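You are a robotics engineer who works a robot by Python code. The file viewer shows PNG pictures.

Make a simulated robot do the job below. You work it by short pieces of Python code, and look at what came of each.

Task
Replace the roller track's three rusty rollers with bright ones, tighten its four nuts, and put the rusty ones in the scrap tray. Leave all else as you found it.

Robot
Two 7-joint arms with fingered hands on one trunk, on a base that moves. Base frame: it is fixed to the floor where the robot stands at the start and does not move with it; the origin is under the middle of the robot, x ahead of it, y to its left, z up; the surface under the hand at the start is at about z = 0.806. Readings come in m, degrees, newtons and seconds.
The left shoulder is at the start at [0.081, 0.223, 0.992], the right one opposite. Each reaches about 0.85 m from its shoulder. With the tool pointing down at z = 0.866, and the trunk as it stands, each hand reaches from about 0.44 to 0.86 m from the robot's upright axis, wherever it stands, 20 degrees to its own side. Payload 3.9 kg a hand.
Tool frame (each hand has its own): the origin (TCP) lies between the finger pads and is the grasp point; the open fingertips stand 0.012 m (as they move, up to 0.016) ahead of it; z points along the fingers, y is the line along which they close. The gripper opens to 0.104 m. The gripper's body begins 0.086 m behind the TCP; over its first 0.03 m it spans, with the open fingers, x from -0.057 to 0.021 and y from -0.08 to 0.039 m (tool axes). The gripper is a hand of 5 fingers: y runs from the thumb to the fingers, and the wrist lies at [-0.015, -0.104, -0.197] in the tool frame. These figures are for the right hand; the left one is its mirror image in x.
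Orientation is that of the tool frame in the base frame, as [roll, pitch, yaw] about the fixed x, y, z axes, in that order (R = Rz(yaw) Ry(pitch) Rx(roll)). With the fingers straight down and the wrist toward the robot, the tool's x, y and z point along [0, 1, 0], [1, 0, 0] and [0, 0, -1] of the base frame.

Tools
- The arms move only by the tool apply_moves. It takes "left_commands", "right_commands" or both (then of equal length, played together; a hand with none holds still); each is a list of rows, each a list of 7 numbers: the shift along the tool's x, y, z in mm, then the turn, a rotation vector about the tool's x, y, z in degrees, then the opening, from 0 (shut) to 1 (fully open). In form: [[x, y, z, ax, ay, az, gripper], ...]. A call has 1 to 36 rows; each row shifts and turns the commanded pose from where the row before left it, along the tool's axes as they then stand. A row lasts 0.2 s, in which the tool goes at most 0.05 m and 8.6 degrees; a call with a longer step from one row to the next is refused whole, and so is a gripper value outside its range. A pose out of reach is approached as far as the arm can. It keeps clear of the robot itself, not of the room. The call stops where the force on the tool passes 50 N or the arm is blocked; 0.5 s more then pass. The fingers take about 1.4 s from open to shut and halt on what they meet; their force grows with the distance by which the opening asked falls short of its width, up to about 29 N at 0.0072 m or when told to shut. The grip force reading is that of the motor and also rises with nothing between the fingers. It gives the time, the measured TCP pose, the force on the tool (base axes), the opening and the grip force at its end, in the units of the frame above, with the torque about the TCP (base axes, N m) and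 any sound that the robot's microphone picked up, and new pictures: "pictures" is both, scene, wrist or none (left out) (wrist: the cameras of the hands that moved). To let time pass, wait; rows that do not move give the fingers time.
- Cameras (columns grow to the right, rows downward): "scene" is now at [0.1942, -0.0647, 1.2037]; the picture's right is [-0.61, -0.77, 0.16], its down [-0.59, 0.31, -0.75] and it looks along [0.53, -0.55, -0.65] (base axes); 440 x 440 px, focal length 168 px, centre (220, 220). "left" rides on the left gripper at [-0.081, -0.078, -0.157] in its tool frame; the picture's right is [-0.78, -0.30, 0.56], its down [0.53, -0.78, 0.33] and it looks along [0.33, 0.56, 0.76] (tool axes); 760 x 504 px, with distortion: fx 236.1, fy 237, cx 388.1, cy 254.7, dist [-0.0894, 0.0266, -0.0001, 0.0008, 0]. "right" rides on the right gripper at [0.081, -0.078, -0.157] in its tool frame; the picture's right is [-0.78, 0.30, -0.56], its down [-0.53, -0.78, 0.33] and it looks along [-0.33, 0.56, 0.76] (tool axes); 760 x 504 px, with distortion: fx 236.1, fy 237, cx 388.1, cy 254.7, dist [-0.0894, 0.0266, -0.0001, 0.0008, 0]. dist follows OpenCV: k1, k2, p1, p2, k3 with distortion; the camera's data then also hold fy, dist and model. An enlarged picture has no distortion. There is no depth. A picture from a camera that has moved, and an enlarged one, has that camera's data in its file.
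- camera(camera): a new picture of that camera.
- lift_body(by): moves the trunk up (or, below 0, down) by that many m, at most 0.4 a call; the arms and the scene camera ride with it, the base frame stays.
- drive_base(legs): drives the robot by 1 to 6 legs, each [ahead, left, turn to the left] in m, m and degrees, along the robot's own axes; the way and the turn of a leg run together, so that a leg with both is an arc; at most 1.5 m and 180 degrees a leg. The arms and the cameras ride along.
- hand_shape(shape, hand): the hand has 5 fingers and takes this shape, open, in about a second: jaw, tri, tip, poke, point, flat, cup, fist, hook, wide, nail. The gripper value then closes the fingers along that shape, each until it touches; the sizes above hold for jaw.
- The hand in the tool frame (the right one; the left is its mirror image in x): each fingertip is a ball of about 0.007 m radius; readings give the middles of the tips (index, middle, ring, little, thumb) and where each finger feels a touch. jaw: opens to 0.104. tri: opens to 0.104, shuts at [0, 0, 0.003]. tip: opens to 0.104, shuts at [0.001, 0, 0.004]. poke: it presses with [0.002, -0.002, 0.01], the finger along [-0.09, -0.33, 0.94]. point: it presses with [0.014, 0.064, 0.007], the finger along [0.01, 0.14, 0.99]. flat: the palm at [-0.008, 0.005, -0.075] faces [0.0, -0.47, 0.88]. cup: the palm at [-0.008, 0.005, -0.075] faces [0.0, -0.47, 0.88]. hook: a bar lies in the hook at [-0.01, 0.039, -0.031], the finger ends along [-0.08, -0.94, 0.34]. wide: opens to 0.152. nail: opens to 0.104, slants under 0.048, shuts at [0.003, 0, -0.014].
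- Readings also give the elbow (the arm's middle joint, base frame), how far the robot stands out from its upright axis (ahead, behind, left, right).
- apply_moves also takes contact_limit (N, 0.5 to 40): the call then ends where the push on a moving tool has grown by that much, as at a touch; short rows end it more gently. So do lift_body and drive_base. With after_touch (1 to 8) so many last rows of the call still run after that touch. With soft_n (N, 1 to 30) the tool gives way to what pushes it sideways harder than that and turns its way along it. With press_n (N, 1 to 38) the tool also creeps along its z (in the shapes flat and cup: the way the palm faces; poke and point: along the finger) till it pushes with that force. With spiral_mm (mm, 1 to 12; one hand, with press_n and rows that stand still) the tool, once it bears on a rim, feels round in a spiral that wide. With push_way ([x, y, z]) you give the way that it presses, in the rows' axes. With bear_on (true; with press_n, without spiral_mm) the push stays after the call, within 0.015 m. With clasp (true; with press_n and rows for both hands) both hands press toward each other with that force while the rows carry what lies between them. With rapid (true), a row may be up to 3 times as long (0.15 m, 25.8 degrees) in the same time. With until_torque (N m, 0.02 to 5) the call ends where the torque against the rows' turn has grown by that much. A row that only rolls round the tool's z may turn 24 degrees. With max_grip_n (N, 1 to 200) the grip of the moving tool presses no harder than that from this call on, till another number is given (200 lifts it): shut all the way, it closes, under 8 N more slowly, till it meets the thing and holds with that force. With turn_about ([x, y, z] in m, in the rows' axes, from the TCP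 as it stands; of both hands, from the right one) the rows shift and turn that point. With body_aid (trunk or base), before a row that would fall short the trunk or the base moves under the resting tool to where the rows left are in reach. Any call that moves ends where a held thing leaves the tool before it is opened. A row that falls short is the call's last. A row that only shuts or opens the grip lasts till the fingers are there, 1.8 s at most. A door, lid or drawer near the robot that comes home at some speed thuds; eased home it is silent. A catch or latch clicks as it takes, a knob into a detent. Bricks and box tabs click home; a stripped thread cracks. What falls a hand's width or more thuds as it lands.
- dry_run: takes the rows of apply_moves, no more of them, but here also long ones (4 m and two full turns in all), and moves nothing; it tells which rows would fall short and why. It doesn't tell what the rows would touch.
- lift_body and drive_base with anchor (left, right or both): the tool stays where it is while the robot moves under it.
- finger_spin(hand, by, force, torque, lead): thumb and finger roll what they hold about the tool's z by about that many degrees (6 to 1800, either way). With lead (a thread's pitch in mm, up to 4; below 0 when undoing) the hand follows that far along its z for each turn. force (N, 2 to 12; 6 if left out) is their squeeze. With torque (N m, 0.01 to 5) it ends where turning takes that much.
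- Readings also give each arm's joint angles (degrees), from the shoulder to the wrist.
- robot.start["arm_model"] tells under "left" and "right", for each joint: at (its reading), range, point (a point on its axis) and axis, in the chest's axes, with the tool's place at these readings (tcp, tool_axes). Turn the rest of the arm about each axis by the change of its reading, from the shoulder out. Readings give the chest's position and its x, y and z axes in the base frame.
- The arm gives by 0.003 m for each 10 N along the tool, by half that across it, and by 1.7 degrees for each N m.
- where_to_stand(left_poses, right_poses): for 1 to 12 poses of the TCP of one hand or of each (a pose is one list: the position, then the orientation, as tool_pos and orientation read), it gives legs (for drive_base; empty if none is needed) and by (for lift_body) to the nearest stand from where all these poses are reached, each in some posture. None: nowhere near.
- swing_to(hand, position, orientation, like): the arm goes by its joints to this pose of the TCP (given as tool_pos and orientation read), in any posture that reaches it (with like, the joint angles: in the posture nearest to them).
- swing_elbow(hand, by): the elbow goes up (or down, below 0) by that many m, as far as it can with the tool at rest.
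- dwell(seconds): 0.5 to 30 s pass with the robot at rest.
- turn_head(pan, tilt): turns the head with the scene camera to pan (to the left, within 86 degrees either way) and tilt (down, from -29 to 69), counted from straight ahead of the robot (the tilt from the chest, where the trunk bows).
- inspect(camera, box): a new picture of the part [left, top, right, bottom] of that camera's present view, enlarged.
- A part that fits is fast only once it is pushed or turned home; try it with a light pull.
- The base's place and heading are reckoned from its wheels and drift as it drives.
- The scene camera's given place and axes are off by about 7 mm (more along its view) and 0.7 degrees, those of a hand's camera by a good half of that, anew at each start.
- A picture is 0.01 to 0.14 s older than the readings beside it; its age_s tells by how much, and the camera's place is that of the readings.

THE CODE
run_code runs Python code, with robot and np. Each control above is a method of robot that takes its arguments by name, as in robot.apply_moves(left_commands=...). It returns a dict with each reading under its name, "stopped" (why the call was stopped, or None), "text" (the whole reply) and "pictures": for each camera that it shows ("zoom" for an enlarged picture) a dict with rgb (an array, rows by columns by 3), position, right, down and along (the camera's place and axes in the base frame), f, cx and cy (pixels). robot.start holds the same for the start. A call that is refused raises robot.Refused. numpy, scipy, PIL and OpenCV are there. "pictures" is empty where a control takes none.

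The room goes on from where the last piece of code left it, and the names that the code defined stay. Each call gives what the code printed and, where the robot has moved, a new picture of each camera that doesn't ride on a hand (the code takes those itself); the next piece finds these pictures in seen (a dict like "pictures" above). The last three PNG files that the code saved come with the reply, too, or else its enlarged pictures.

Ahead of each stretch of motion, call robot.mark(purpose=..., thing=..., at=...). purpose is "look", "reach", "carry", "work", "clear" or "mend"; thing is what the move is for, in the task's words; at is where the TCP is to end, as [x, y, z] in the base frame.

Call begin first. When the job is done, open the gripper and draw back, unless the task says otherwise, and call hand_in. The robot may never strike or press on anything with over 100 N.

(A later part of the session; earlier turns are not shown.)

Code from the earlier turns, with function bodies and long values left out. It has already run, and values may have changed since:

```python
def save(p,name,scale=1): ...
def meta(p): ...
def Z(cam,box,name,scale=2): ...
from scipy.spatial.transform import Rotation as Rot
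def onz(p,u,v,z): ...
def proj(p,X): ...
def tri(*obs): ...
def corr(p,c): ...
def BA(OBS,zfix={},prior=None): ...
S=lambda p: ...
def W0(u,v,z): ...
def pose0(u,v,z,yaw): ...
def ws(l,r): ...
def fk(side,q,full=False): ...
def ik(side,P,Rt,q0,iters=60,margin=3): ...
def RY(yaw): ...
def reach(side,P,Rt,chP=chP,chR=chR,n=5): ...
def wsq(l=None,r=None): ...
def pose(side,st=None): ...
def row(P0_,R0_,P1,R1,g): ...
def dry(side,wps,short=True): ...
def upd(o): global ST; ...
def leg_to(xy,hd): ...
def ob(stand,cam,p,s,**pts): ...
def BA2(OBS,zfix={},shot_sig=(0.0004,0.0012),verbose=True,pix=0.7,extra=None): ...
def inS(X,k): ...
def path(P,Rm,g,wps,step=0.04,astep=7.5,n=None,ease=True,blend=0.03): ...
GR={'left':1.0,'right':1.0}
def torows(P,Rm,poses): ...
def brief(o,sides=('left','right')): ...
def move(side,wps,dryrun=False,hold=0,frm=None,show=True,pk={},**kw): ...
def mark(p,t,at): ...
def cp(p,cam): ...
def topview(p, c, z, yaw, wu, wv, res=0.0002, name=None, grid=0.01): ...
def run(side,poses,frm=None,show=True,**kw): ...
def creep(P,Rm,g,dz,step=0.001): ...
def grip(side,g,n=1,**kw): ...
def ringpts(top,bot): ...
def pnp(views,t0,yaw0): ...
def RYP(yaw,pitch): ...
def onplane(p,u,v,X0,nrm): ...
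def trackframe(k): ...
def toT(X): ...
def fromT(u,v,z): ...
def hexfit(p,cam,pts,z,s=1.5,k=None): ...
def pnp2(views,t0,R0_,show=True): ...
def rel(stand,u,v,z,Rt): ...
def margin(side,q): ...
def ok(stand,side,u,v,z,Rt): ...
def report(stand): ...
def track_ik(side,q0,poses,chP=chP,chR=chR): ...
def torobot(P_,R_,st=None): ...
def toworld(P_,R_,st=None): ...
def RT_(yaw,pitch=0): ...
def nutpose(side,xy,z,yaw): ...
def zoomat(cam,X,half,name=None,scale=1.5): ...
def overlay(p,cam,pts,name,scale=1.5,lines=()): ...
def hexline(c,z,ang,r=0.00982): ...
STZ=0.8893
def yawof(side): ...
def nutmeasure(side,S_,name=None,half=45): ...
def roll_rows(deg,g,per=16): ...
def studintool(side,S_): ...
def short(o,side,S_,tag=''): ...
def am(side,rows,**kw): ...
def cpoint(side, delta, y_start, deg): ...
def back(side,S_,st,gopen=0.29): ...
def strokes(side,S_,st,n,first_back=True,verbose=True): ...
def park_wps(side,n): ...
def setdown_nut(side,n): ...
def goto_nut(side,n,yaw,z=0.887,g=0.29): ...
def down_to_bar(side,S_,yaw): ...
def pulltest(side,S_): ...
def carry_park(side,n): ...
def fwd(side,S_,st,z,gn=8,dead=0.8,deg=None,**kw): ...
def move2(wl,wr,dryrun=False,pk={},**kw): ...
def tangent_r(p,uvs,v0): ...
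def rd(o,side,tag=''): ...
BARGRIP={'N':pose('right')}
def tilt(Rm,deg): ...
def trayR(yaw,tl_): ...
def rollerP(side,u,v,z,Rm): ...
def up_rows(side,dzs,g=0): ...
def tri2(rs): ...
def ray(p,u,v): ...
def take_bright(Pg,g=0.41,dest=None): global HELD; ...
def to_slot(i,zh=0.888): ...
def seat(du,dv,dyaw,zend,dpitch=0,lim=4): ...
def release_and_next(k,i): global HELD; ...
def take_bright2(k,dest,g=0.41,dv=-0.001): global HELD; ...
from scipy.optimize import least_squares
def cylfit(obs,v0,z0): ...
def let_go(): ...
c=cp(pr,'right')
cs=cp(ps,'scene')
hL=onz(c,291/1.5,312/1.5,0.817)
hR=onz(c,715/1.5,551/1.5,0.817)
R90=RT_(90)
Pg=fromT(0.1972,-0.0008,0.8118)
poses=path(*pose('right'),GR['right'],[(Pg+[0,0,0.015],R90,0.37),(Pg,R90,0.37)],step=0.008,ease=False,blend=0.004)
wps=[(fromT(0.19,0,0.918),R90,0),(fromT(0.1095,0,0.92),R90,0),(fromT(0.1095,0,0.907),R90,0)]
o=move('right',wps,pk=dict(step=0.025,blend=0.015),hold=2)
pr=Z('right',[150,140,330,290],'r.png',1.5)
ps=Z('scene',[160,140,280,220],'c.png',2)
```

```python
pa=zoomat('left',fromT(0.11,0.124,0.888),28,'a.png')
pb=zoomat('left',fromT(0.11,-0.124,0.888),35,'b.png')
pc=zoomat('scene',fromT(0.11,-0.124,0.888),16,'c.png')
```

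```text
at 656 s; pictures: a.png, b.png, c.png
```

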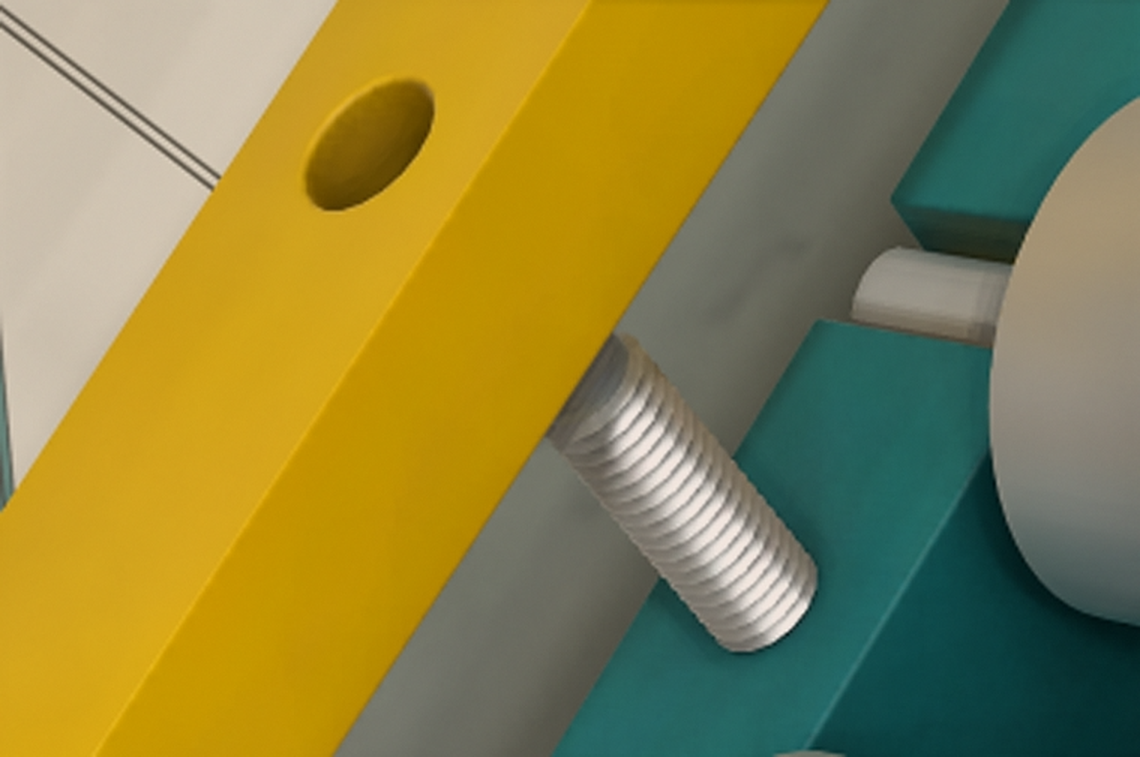

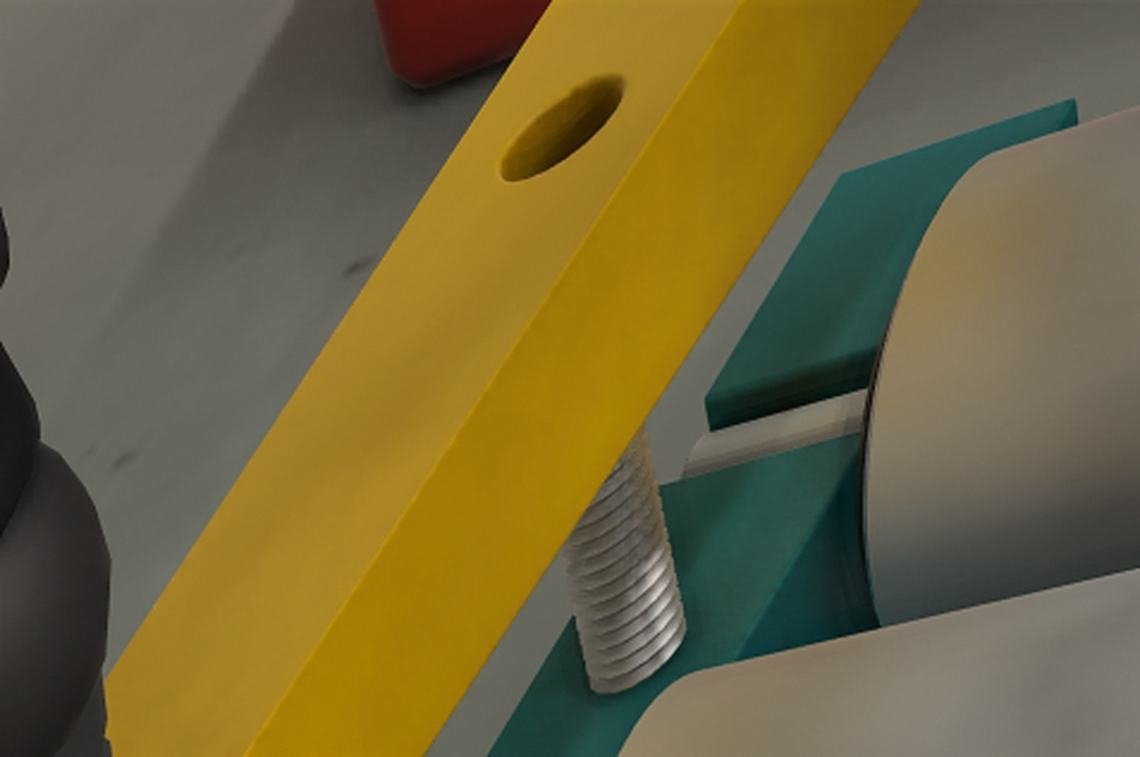

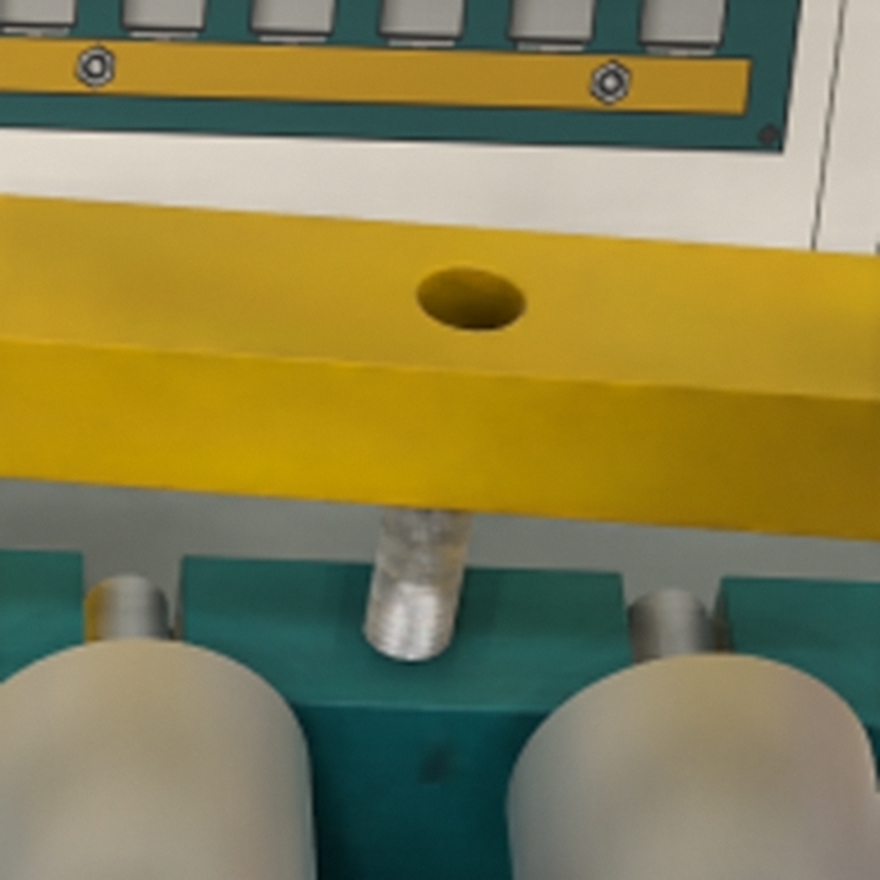

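```python
def relhole(items):
    rs=[]
    for p_,cam,s,base,hole in items:
        c=cp(p_,cam); B=onz(c,base[0]/s,base[1]/s,0.8603); o_,d=ray(c,hole[0]/s,hole[1]/s)
        rs.append((o_-np.r_[B[:2],0],d)); print('   base',cam,toT(B))
    X,e=tri2(rs); return (toT(fromT(0,0,0)+X)*1000).round(1),np.round(e,1)
print('L',relhole([(pa,'left',1.5,(769,606),(370,144)),(pr,'right',1.5,(582,464),(618,291)),(ps,'scene',2,(127,484),(101,374))]))
print('R',relhole([(pb,'left',1.5,(639,655),(563,128)),(pc,'scene',2,(409,633),(471,298))]))
```

```text
base left [0.1079 0.124  0.8603]
   base right [0.1099 0.1248 0.8603]
   base scene [0.1098 0.1232 0.8603]
L (array([  1.9,  -0.1, 914.8]), array([0.4, 0.3, 0.2]))
   base left [ 0.1082 -0.1233  0.8603]
   base scene [ 0.1093 -0.1249  0.8603]
R (array([ -3.9,   0.5, 908.2]), array([0.1, 0.1]))
at 656 s; pictures: none, as the robot has not moved
```

```python
EU=fromT(1,0,0)-fromT(0,0,0); EV=fromT(0,1,0)-fromT(0,0,0)
def bar_down(du,dv,dyaw,dtilt,zend,lim=3,pre=-0.002):
    P,Rm=pose('right')
    R1=Rot.from_rotvec(np.radians(dtilt)*EU).as_matrix()@Rot.from_euler('z',dyaw,degrees=True).as_matrix()@Rm
    P1=P+EU*du+EV*dv+[0,0,pre]
    poses=path(P,Rm,0,[(P1,R1,0)],n=3)+creep(P1,R1,0,-0.008,step=0.0016)
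    P2=poses[-1][0]; poses+=creep(P2,R1,0,zend-P2[2],step=0.003)
    o=run('right',poses,contact_limit=lim); rd(o,'right'); return o
o=bar_down(0.001,-0.0003,1.34,-1.53,0.871)
pr=Z('right',[150,140,330,290],'r.png',1.5)
ps=Z('scene',[160,140,280,220],'c.png',2)
```

```text
t 660.4 stopped stopped in row 17 (right hand): the force on the tool changed by as much as was asked; the commanded pose now lies on the row's line, as far along as the tool got {}
  right [0.5904, -0.5855, 0.8746] [179.7, 1.6, 83.5] F [0.0, 0.0, -3.2] T [0.02, -0.05, -0.01] w 0.0197 gf 20.0 {'right_touch': [[0.0088, 0.0137, 0.0045], [-0.0086, 0.0122, 0.0045], None, None, [-0.0003, -0.0131, 0.0029]]}
    q [111.4, 4.6, -85.0, 74.8, 60.0, -84.8, 68.6]
    err mm [ 0.2495 -2.2681  3.6   ] deg [ 0.0256 -0.0372 -0.0396] {'right_touch': [[0.0088, 0.0137, 0.0045], [-0.0086, 0.0122, 0.0045], None, None, [-0.0003, -0.0131, 0.0029]], "right joints allow a turn about the tool's z of": [60.0, -100.0], 'stopped in row 17 (right hand)': "the force on the tool changed by as much as was asked; the commanded pose now lies on the row's line, as far along as the tool got"}
    tips [[0.0074, 0.0165, 0.0046], [-0.0096, 0.0167, 0.0042], [-0.0246, -0.0048, -0.065], [-0.0366, -0.0061, -0.0701], [0.0002, -0.0178, 0.0037]]
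 t 660.4 T [ 0.1104 -0.0018  0.8746] rpy [179.7, 1.6, 83.5] F [0.0, 0.0, -3.2] Tq [0.02, -0.05, -0.01] w 0.0197 gf 20.0 
    tips [[7.4, 16.5, 4.6], [-9.6, 16.7, 4.2], [0.2, -17.8, 3.7]] touch [[0.0088, 0.0137, 0.0045], [-0.0086, 0.0122, 0.0045], None, None, [-0.0003, -0.0131, 0.0029]] stopped in row 17 (right hand): the force on the tool changed by as much as was asked; the {}
at 660 s; pictures: scene, r.png, c.png
```

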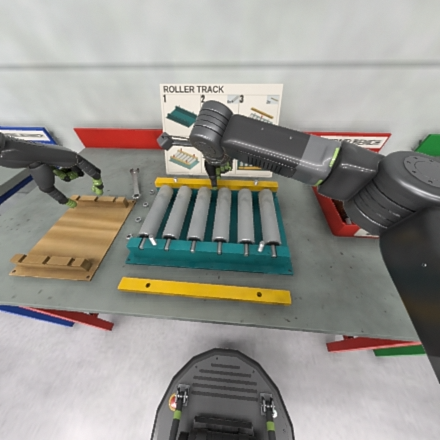

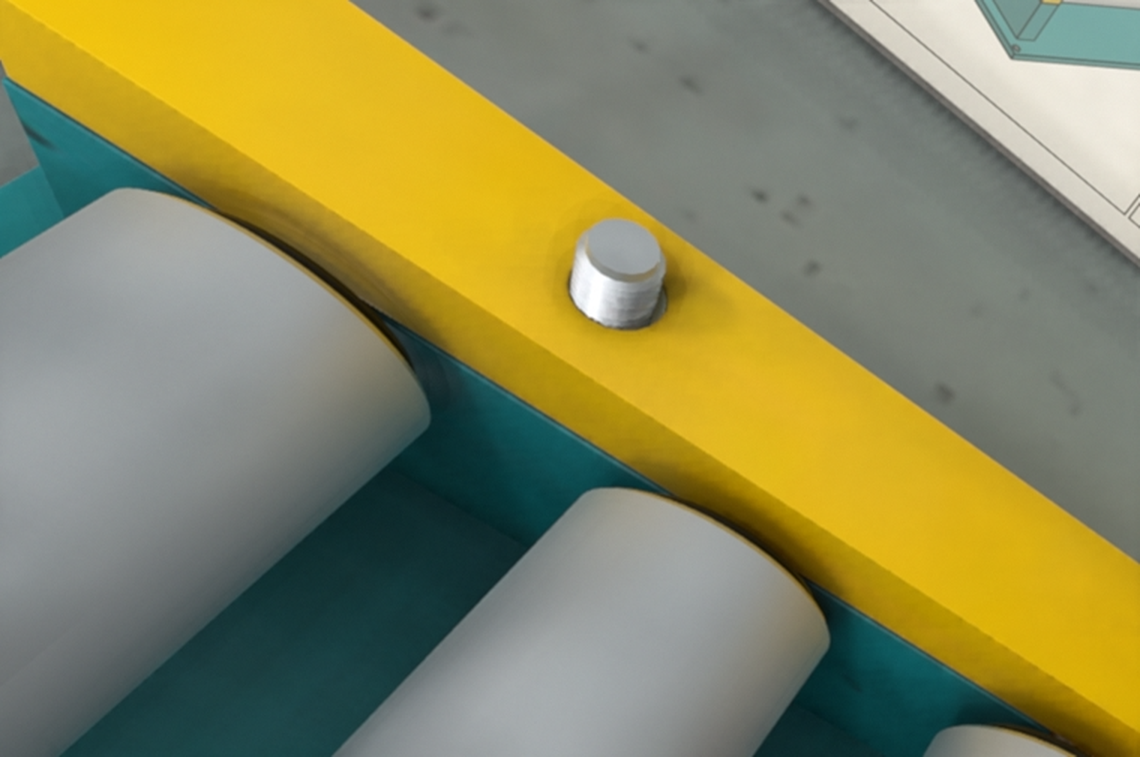

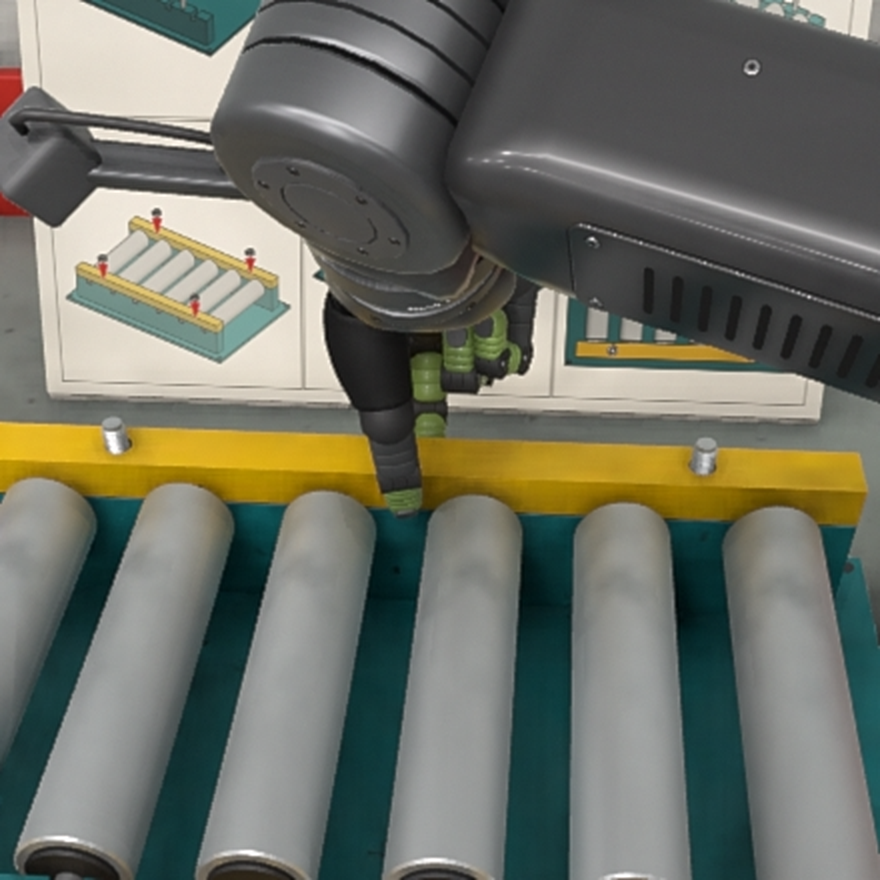

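```python
P,Rm=pose('right')
mark('clear','far clamp bar',P+[0,0,0.04])
o=am('right',[[0,0,0.6,0,0,0,0.36]]); rd(o,'right','open')
Pg=fromT(-0.1937,0.0003,0.8140); Rn=RT_(89.8)
mark('reach','near clamp bar',Pg)
wps=[(P+[0,0,0.045],R90,0.37),(fromT(-0.19,0,0.925),Rn,0.37),(Pg+[0,0,0.045],Rn,0.37)]
move('right',wps+[(Pg,Rn,0.37)],dryrun=True,pk=dict(blend=0.02))
o=move('right',wps,pk=dict(blend=0.02),hold=1); rd(o,'right')
pr=Z('right',[120,100,620,440],'r.png',1.5)
```

```text
open t 662.0 T [ 0.1106 -0.0019  0.8742] rpy [179.7, 1.6, 83.6] F [0.2, -0.3, 0.1] Tq [-0.04, -0.01, -0.01] w 0.0384 gf 0.1 
    tips [[9.4, 26.1, 5.2], [-9.1, 26.5, 3.9], [0.2, -27.4, 2.7]] touch None  {}
14 rows: every row is in reach
right fingertips at the last pose, as now bent (base frame): [[0.317, -0.535, 0.809], [0.314, -0.553, 0.809], [0.279, -0.564, 0.869], [0.276, -0.575, 0.876], [0.263, -0.537, 0.811]]
t 665.4 stopped None {}
  right [0.2907, -0.5398, 0.8583] [-179.9, -0.1, 82.0] F [-0.5, 0.0, -0.1] T [-0.02, -0.03, 0.0] w 0.0389 gf 0.2 {}
    q [132.9, -0.5, -92.1, 128.1, 82.1, -93.8, 128.9]
    err mm [ 1.3934  2.6945 -0.7   ] deg [ 0.1129  0.0852 -0.0631] new keys {"right joints allow a turn about the tool's z of": [60.0, -280.0]}
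 t 665.4 T [-0.1927  0.0032  0.8583] rpy [-179.9, -0.1, 82.0] F [-0.5, 0.0, -0.1] Tq [-0.02, -0.03, 0.0] w 0.0389 gf 0.2 
    tips [[9.4, 26.1, 5.2], [-9.1, 26.5, 3.9], [0.2, -27.4, 2.7]] touch None  {}
at 665 s; pictures: scene, r.png
```

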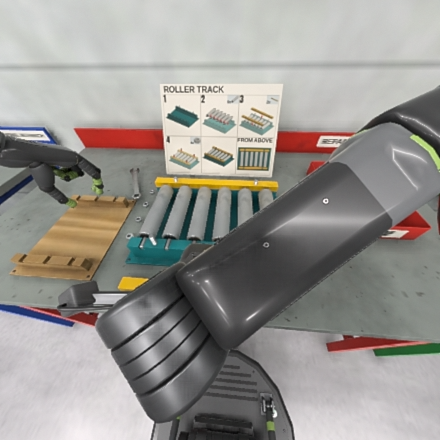

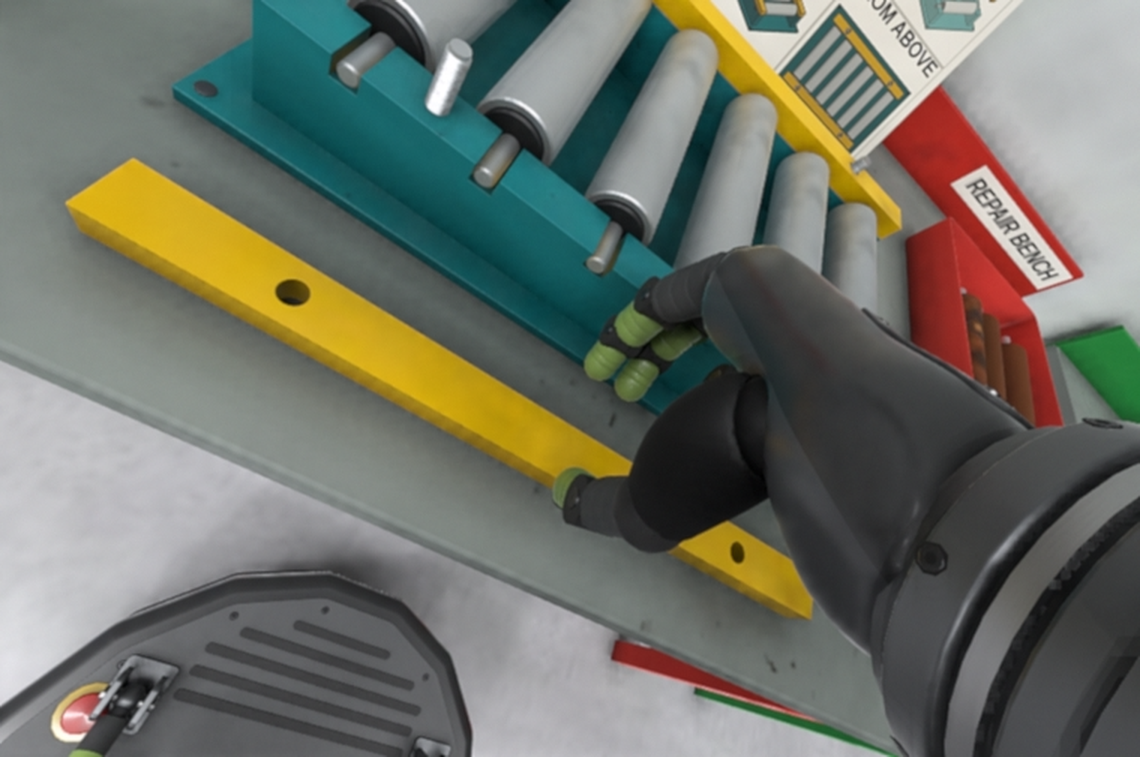

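```python
c=cp(pr,'right')
hL=onz(c,292/1.5,292/1.5,0.817); hR=onz(c,738/1.5,552/1.5,0.817); print(toT(hL),toT(hR))
Pg=(hL+hR)/2; Pg=fromT(toT(Pg)[0],toT(Pg)[1]+0.0003,0.8138); print(toT(Pg))
poses=path(*pose('right'),GR['right'],[(Pg+[0,0,0.015],Rn,0.36),(Pg,Rn,0.36)],step=0.008,ease=False,blend=0.004)
o=run('right',poses,contact_limit=5); rd(o,'right','down')
if not o['stopped'] and abs(pose('right')[0][2]-Pg[2])<0.0016:
    o=am('right',[[0,0,0,0,0,0,0]],max_grip_n=20); rd(o,'right','shut'); BARGRIP['N2']=pose('right')
    mark('carry','near clamp bar',fromT(-0.11,0,0.8755))
    o=am('right',up_rows('right',[3,6,9],g=0),contact_limit=15); rd(o,'right','up')
    if not o['stopped'] and o['right_grip_width']>0.018:
        Rn2=RT_(90.8)
        wps=[(fromT(-0.188,0,0.922),Rn2,0),(fromT(-0.1098,0,0.923),Rn2,0),(fromT(-0.1098,0,0.910),Rn2,0)]
        o=move('right',wps,pk=dict(step=0.025,blend=0.015),hold=2); rd(o,'right')
pr=Z('right',[150,140,330,290],'r.png',1.5)
p=robot.camera(camera='left')['pictures']['left']; save(p,'l.png',1.5)
ps=Z('scene',[120,170,310,300],'c.png',2)
```

```text
[-0.1943  0.1245  0.817 ] [-0.1962 -0.1227  0.817 ]
[-0.1953  0.0012  0.8138]
t 667.8 stopped None {}
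  right [0.2882, -0.5416, 0.8138] [-180.0, -0.1, 82.0] F [-0.2, 0.7, 0.4] T [0.01, 0.0, -0.01] w 0.0383 gf 0.0 {}
    q [123.9, -2.5, -94.8, 130.1, 73.8, -98.6, 132.5]
    err mm [ 0.3173 -0.2382  0.    ] deg [ 0.099  -0.0139 -0.0631] {"right joints allow a turn about the tool's z of": [50.0, -280.0]}
    tips [[0.0094, 0.0261, 0.0052], [-0.0091, 0.0265, 0.0039], [-0.025, -0.0063, -0.0556], [-0.0368, -0.0083, -0.0621], [0.0002, -0.0274, 0.0027]]
down t 667.8 T [-0.1949  0.001   0.8138] rpy [-180.0, -0.1, 82.0] F [-0.2, 0.7, 0.4] Tq [0.01, 0.0, -0.01] w 0.0383 gf 0.0 
    tips [[9.4, 26.1, 5.2], [-9.1, 26.5, 3.9], [0.2, -27.4, 2.7]] touch None  {}
shut t 669.3 T [-0.1948  0.0009  0.8133] rpy [-180.0, -0.1, 82.0] F [0.6, 0.03, 0.04] Tq [-0.04, -0.03, -0.02] w 0.0208 gf 19.6 
    tips [[9.5, 17.9, 4.1], [-8.5, 16.9, 2.7], [0.0, -18.0, 2.6]] touch [[0.0093, 0.0134, 0.004], [-0.0079, 0.0126, 0.0033], None, None, [0.0, -0.0131, 0.0034]]  {}
up t 670.6 T [-0.1943 -0.0006  0.8317] rpy [-179.9, 0.0, 82.0] F [0.0, 0.0, -3.6] Tq [0.04, -0.02, -0.05] w 0.0201 gf 19.5 
    tips [[9.9, 17.3, 3.5], [-8.5, 16.9, 2.7], [0.0, -18.0, 2.6]] touch [[0.0091, 0.0138, 0.0039], [-0.0074, 0.0132, 0.003], None, None, [0.0003, -0.0141, 0.0026]]  {}
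t 673.2 stopped None {}
  right [0.3713, -0.5533, 0.9095] [-179.9, 0.2, 83.1] F [0.2, 0.4, -5.0] T [-0.02, -0.02, 0.0] w 0.02 gf 20.0 {'right_mean force': [0.14, 0.07, -4.65], 'right_touch': [[0.0093, 0.0132, 0.0042], [-0.0077, 0.0136, 0.0032], None, None, [0.0001, -0.013, 0.0018]]}
    q [133.0, 7.9, -91.0, 116.3, 81.4, -91.4, 107.9]
    err mm [-1.1024  0.7867 -0.5   ] deg [-0.1865  0.1234  0.0367] new keys {'left_mean force': [0.06, -0.02, -0.47], 'right_mean force': [0.14, 0.07, -4.65], 'right_touch': [[0.0093, 0.0132, 0.0042], [-0.0077, 0.0136, 0.0032], None, None, [0.0001, -0.013, 0.0018]], "right joints allow a turn about the tool's z of": [90.0, -250.0]}
 t 673.2 T [-0.111   0.0006  0.9095] rpy [-179.9, 0.2, 83.1] F [0.14, 0.07, -4.65] Tq [-0.02, -0.02, 0.0] w 0.02 gf 20.0 
    tips [[9.9, 17.3, 3.5], [-8.5, 16.9, 2.7], [0.0, -18.0, 2.6]] touch [[0.0093, 0.0132, 0.0042], [-0.0077, 0.0136, 0.0032], None, None, [0.0001, -0.013, 0.0018]]  {}
at 673 s; pictures: scene, r.png, l.png, c.png
```

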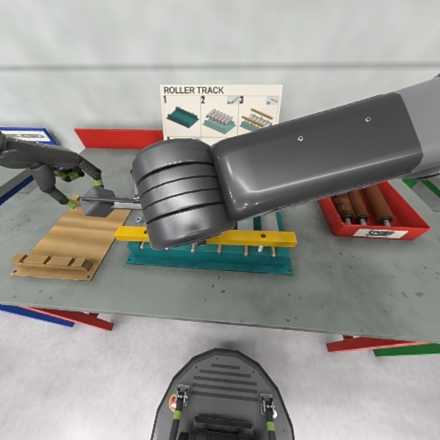

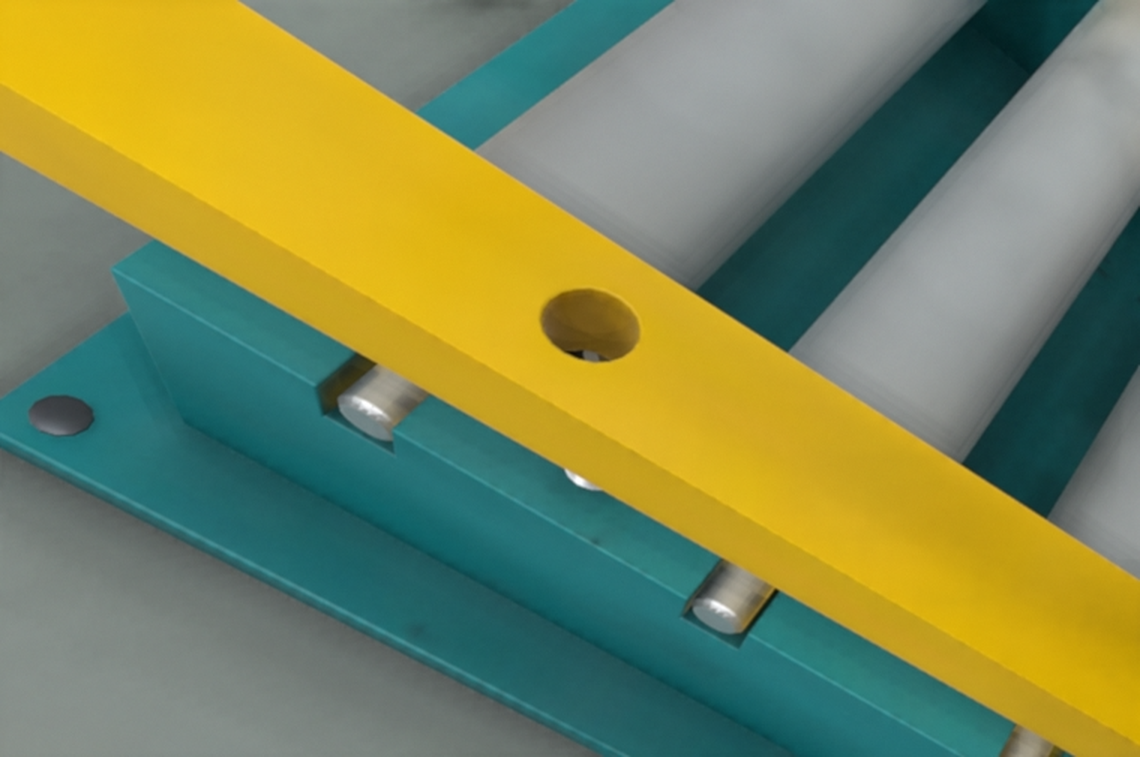

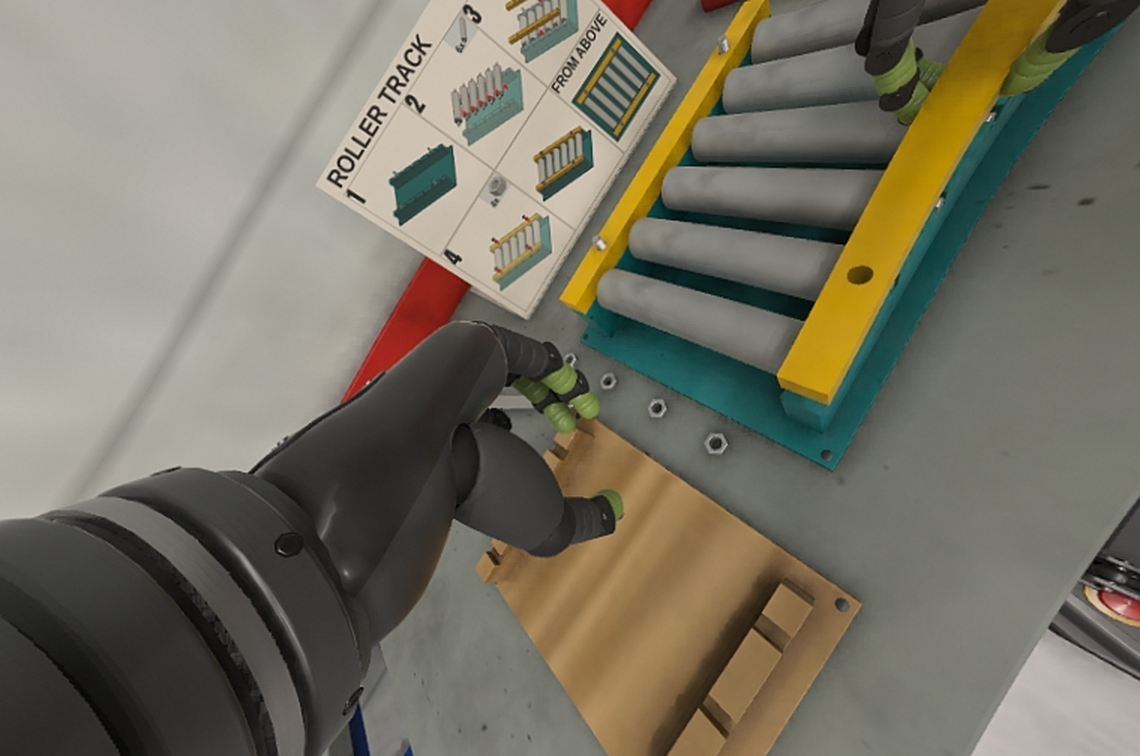

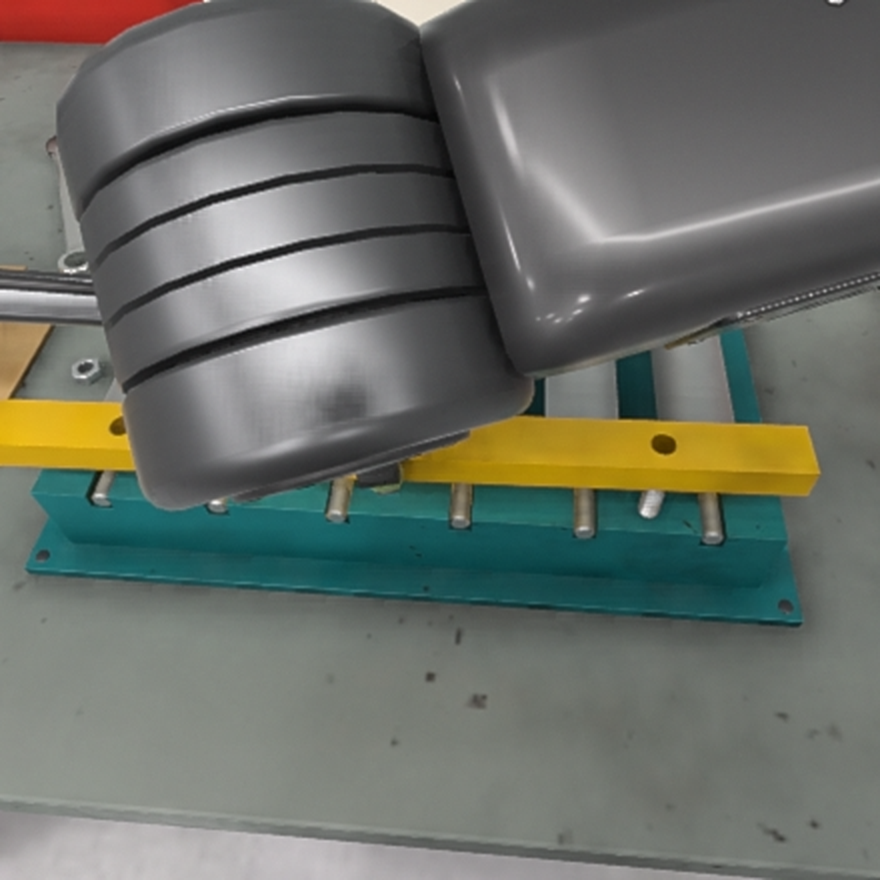

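```python
pa=zoomat('left',fromT(-0.11,0.145,0.89),90,'a.png')
pc=zoomat('scene',fromT(-0.11,-0.145,0.888),28,'c.png')
pb=Z('right',[400,330,520,420],'b.png',1.5)
```

```text
at 673 s; pictures: a.png, c.png, b.png
```

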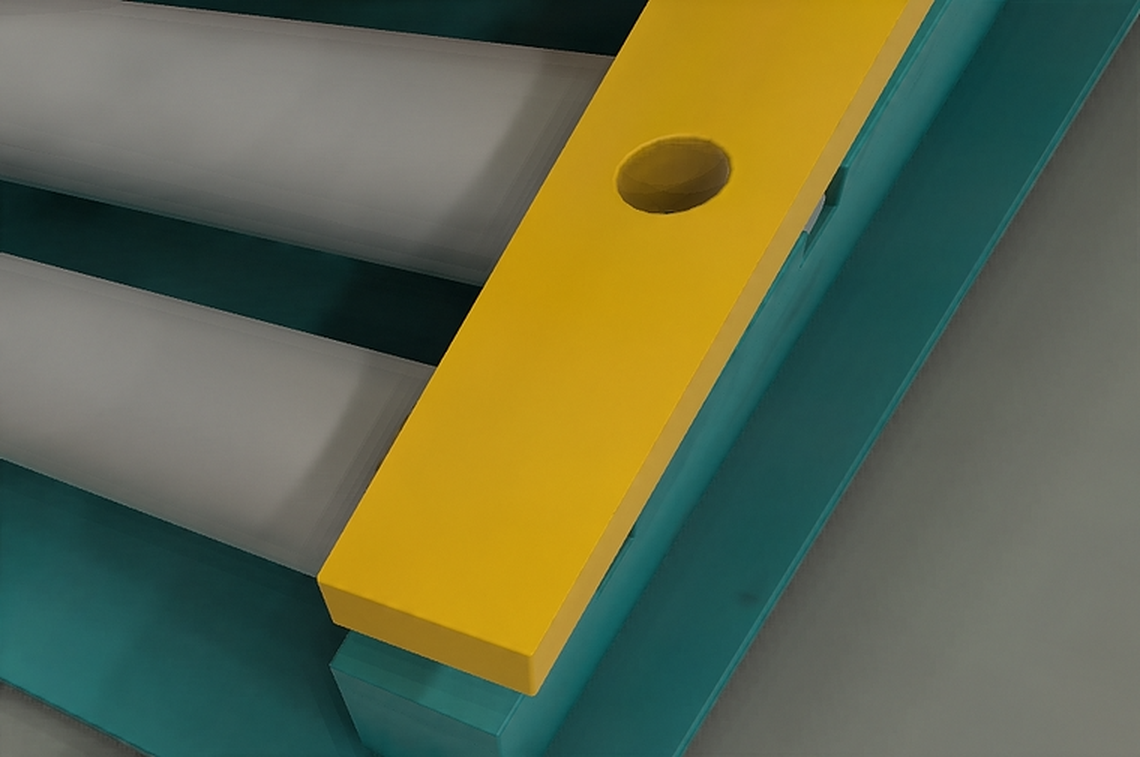

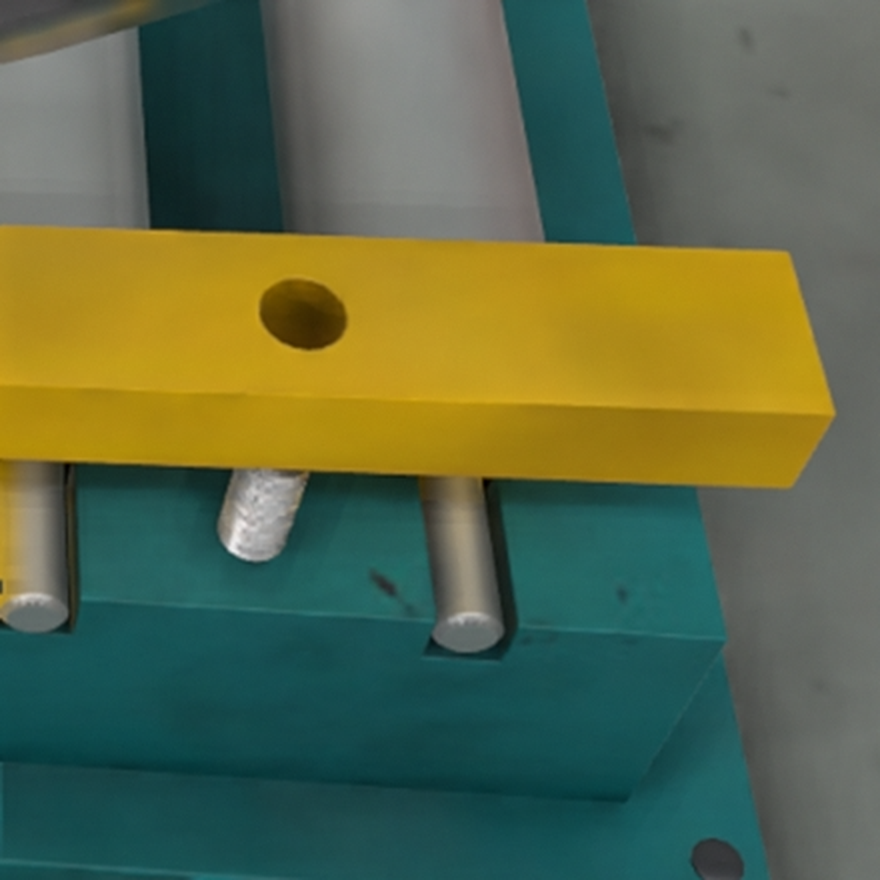

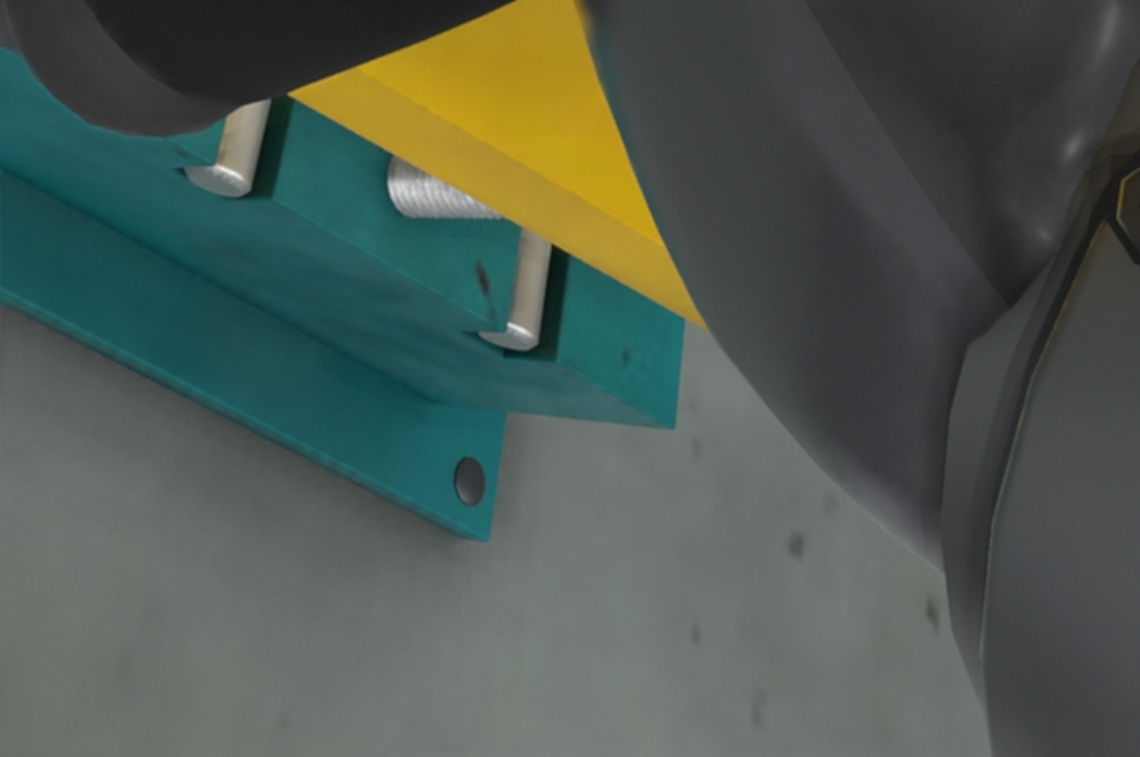

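```python
def barfit(shots,x0):
    # shots: (pic,cam,scale,trackpts[(T,px)],barpts[(local,px)],edges[((du,dz),px)])
    prep=[]
    for p_,cam,s,tp,bp,ed in shots:
        c=cp(p_,cam); offs=[toT(onz(c,px[0]/s,px[1]/s,T_[2]))-np.array(T_) for T_,px in tp]; off=np.mean(offs,0); print('  ',cam,(off*1000).round(1),(np.std(offs,0)*1000).round(1))
        def rT(px,c=c,s=s,off=off):
            o_,d=ray(c,px[0]/s,px[1]/s); oT=toT(o_); dT=toT(o_+d)-oT; return oT-off,dT/np.linalg.norm(dT)
        prep.append(([(np.array(l),rT(px)) for l,px in bp],[(l,rT(px)) for l,px in ed]))
    def res(x):
        Rb=Rot.from_euler('zxy',x[3:6],degrees=True).as_matrix(); C=x[:3]; r=[]
        for bp,ed in prep:
            for l,(o_,d) in bp:
                X=C+Rb@l; r+=list(np.cross(X-o_,d))
            for l,(o_,d) in ed:
                X=C+Rb@np.array([l[0],0,l[1]]); n=np.cross(Rb[:,1],d); n/=np.linalg.norm(n); r.append((X-o_)@n)
        return np.array(r)*1000
    s=least_squares(res,x0,x_scale=[.001]*3+[.2]*3); return s.x,np.sqrt(np.mean(s.fun**2)),np.abs(s.fun).max()
w_,L_,H_,T_=0.01275,0.1895,0.1237,0.0172; W0=0.8603; UO=-0.1226
shots=[(pa,'left',1.5,[((UO,0.0868,W0),(843,167)),((UO,0.0988,W0),(806,231)),((UO,0.1895,W0),(497,736)),((-0.0974,0.1895,W0),(330,664))],[((0,H_,0),(673,174)),((w_,L_,0),(318,577)),((-w_,L_,0),(532,656)),((-w_,L_,-T_),(535,695))],[((-w_,0),(910,0)),((w_,0),(648,0))]),
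 (pr,'right',1.5,[((UO,0.1607,W0),(317,389)),((UO,0.1487,W0),(394,430)),((UO,0.0988,W0),(684,606)),((UO,0.0868,W0),(746,636)),((UO,0.1895,W0),(113,269))],[((0,H_,0),(589,325))],[((-w_,0),(0,83)),((-w_,0),(1140,742)),((w_,0),(240,0)),((w_,0),(1140,576)),((-w_,-T_),(0,151)),((-w_,-T_),(1075,757))]),
 (pb,'right',1.5,[((UO,-0.0988,W0),(272,198)),((UO,-0.1487,W0),(505,331)),((UO,-0.1607,W0),(555,361)),((UO,-0.1895,W0),(675,428))],[],[((-w_,0),(356,67)),((-w_,0),(661,242)),((-w_,-T_),(290,95)),((-w_,-T_),(705,328))]),
 (pc,'scene',2,[((-0.110,-0.1237,W0),(251,534)),((UO,-0.1895,W0),(725,641)),((UO,-0.0988,W0),(76,598))],[((0,-H_,0),(303,314)),((w_,-L_,0),(790,253)),((-w_,-L_,0),(834,414)),((-w_,-L_,-T_),(791,487))],[((w_,0),(0,226)),((-w_,0),(0,385))])]
x,rms,mx=barfit(shots,[-0.11,0,0.912,0,0,0]); print(x.round(4),rms,mx)
Rb=Rot.from_euler('zxy',x[3:6],degrees=True).as_matrix()
for s_ in(1,-1): print('hole bottom',(x[:3]+Rb@[0,s_*H_,-T_]).round(4))
```

```text
   left [-0.  -1.6 -0. ] [0.1 0.3 0. ]
   right [-0.1 -0.2 -0. ] [0.6 0.4 0. ]
   right [-0.3  1.2 -0. ] [0.1 0.2 0. ]
   scene [-0.1 -0.4 -0. ] [0.2 0.4 0. ]
[-0.1116  0.0019  0.9139  1.3701 -0.036   0.0456] 0.2048804048236418 0.6293249575798062
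hole bottom [-0.1146  0.1255  0.8966]
hole bottom [-0.1087 -0.1218  0.8967]
at 673 s; pictures: none, as the robot has not moved
```

```python
o=bar_down(0.0016,-0.0017,-1.37,0,0.871,pre=-0.004)
pr=Z('right',[150,140,330,290],'r.png',1.5)
pb=Z('right',[400,330,520,420],'b.png',1.5)
pc=zoomat('scene',fromT(-0.11,-0.145,0.888),28,'c.png')
```

```text
t 677.2 stopped stopped in row 17 (right hand): the force on the tool changed by as much as was asked; the commanded pose now lies on the row's line, as far along as the tool got {}
  right [0.3735, -0.5535, 0.8761] [179.7, 0.1, 81.9] F [-0.9, -1.3, -4.5] T [-0.01, 0.02, 0.0] w 0.0185 gf 20.2 {'right_touch': [[0.0098, 0.0134, 0.0047], [-0.0091, 0.013, 0.0045], None, None, [0.0002, -0.0126, 0.003]]}
    q [129.9, 6.8, -94.5, 118.1, 77.0, -90.7, 112.2]
    err mm [0.8434 1.6999 5.1   ] deg [ 0.042  -0.4102  0.171 ] {'right_touch': [[0.0098, 0.0134, 0.0047], [-0.0091, 0.013, 0.0045], None, None, [0.0002, -0.0126, 0.003]], "right joints allow a turn about the tool's z of": [80.0, -250.0], 'stopped in row 17 (right hand)': "the force on the tool changed by as much as was asked; the commanded pose now lies on the row's line, as far along as the tool got"}
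    tips [[0.0102, 0.0165, 0.0044], [-0.0102, 0.0172, 0.0038], [-0.0249, -0.0055, -0.0643], [-0.0373, -0.006, -0.0713], [0.0, -0.018, 0.0026]]
 t 677.2 T [-0.1088  0.0007  0.8761] rpy [179.7, 0.1, 81.9] F [-0.9, -1.3, -4.5] Tq [-0.01, 0.02, 0.0] w 0.0185 gf 20.2 
    tips [[10.2, 16.5, 4.4], [-10.2, 17.2, 3.8], [0.0, -18.0, 2.6]] touch [[0.0098, 0.0134, 0.0047], [-0.0091, 0.013, 0.0045], None, None, [0.0002, -0.0126, 0.003]] stopped in row 17 (right hand): the force on the tool changed by as much as was asked; the {}
at 677 s; pictures: scene, r.png, b.png, c.png
```

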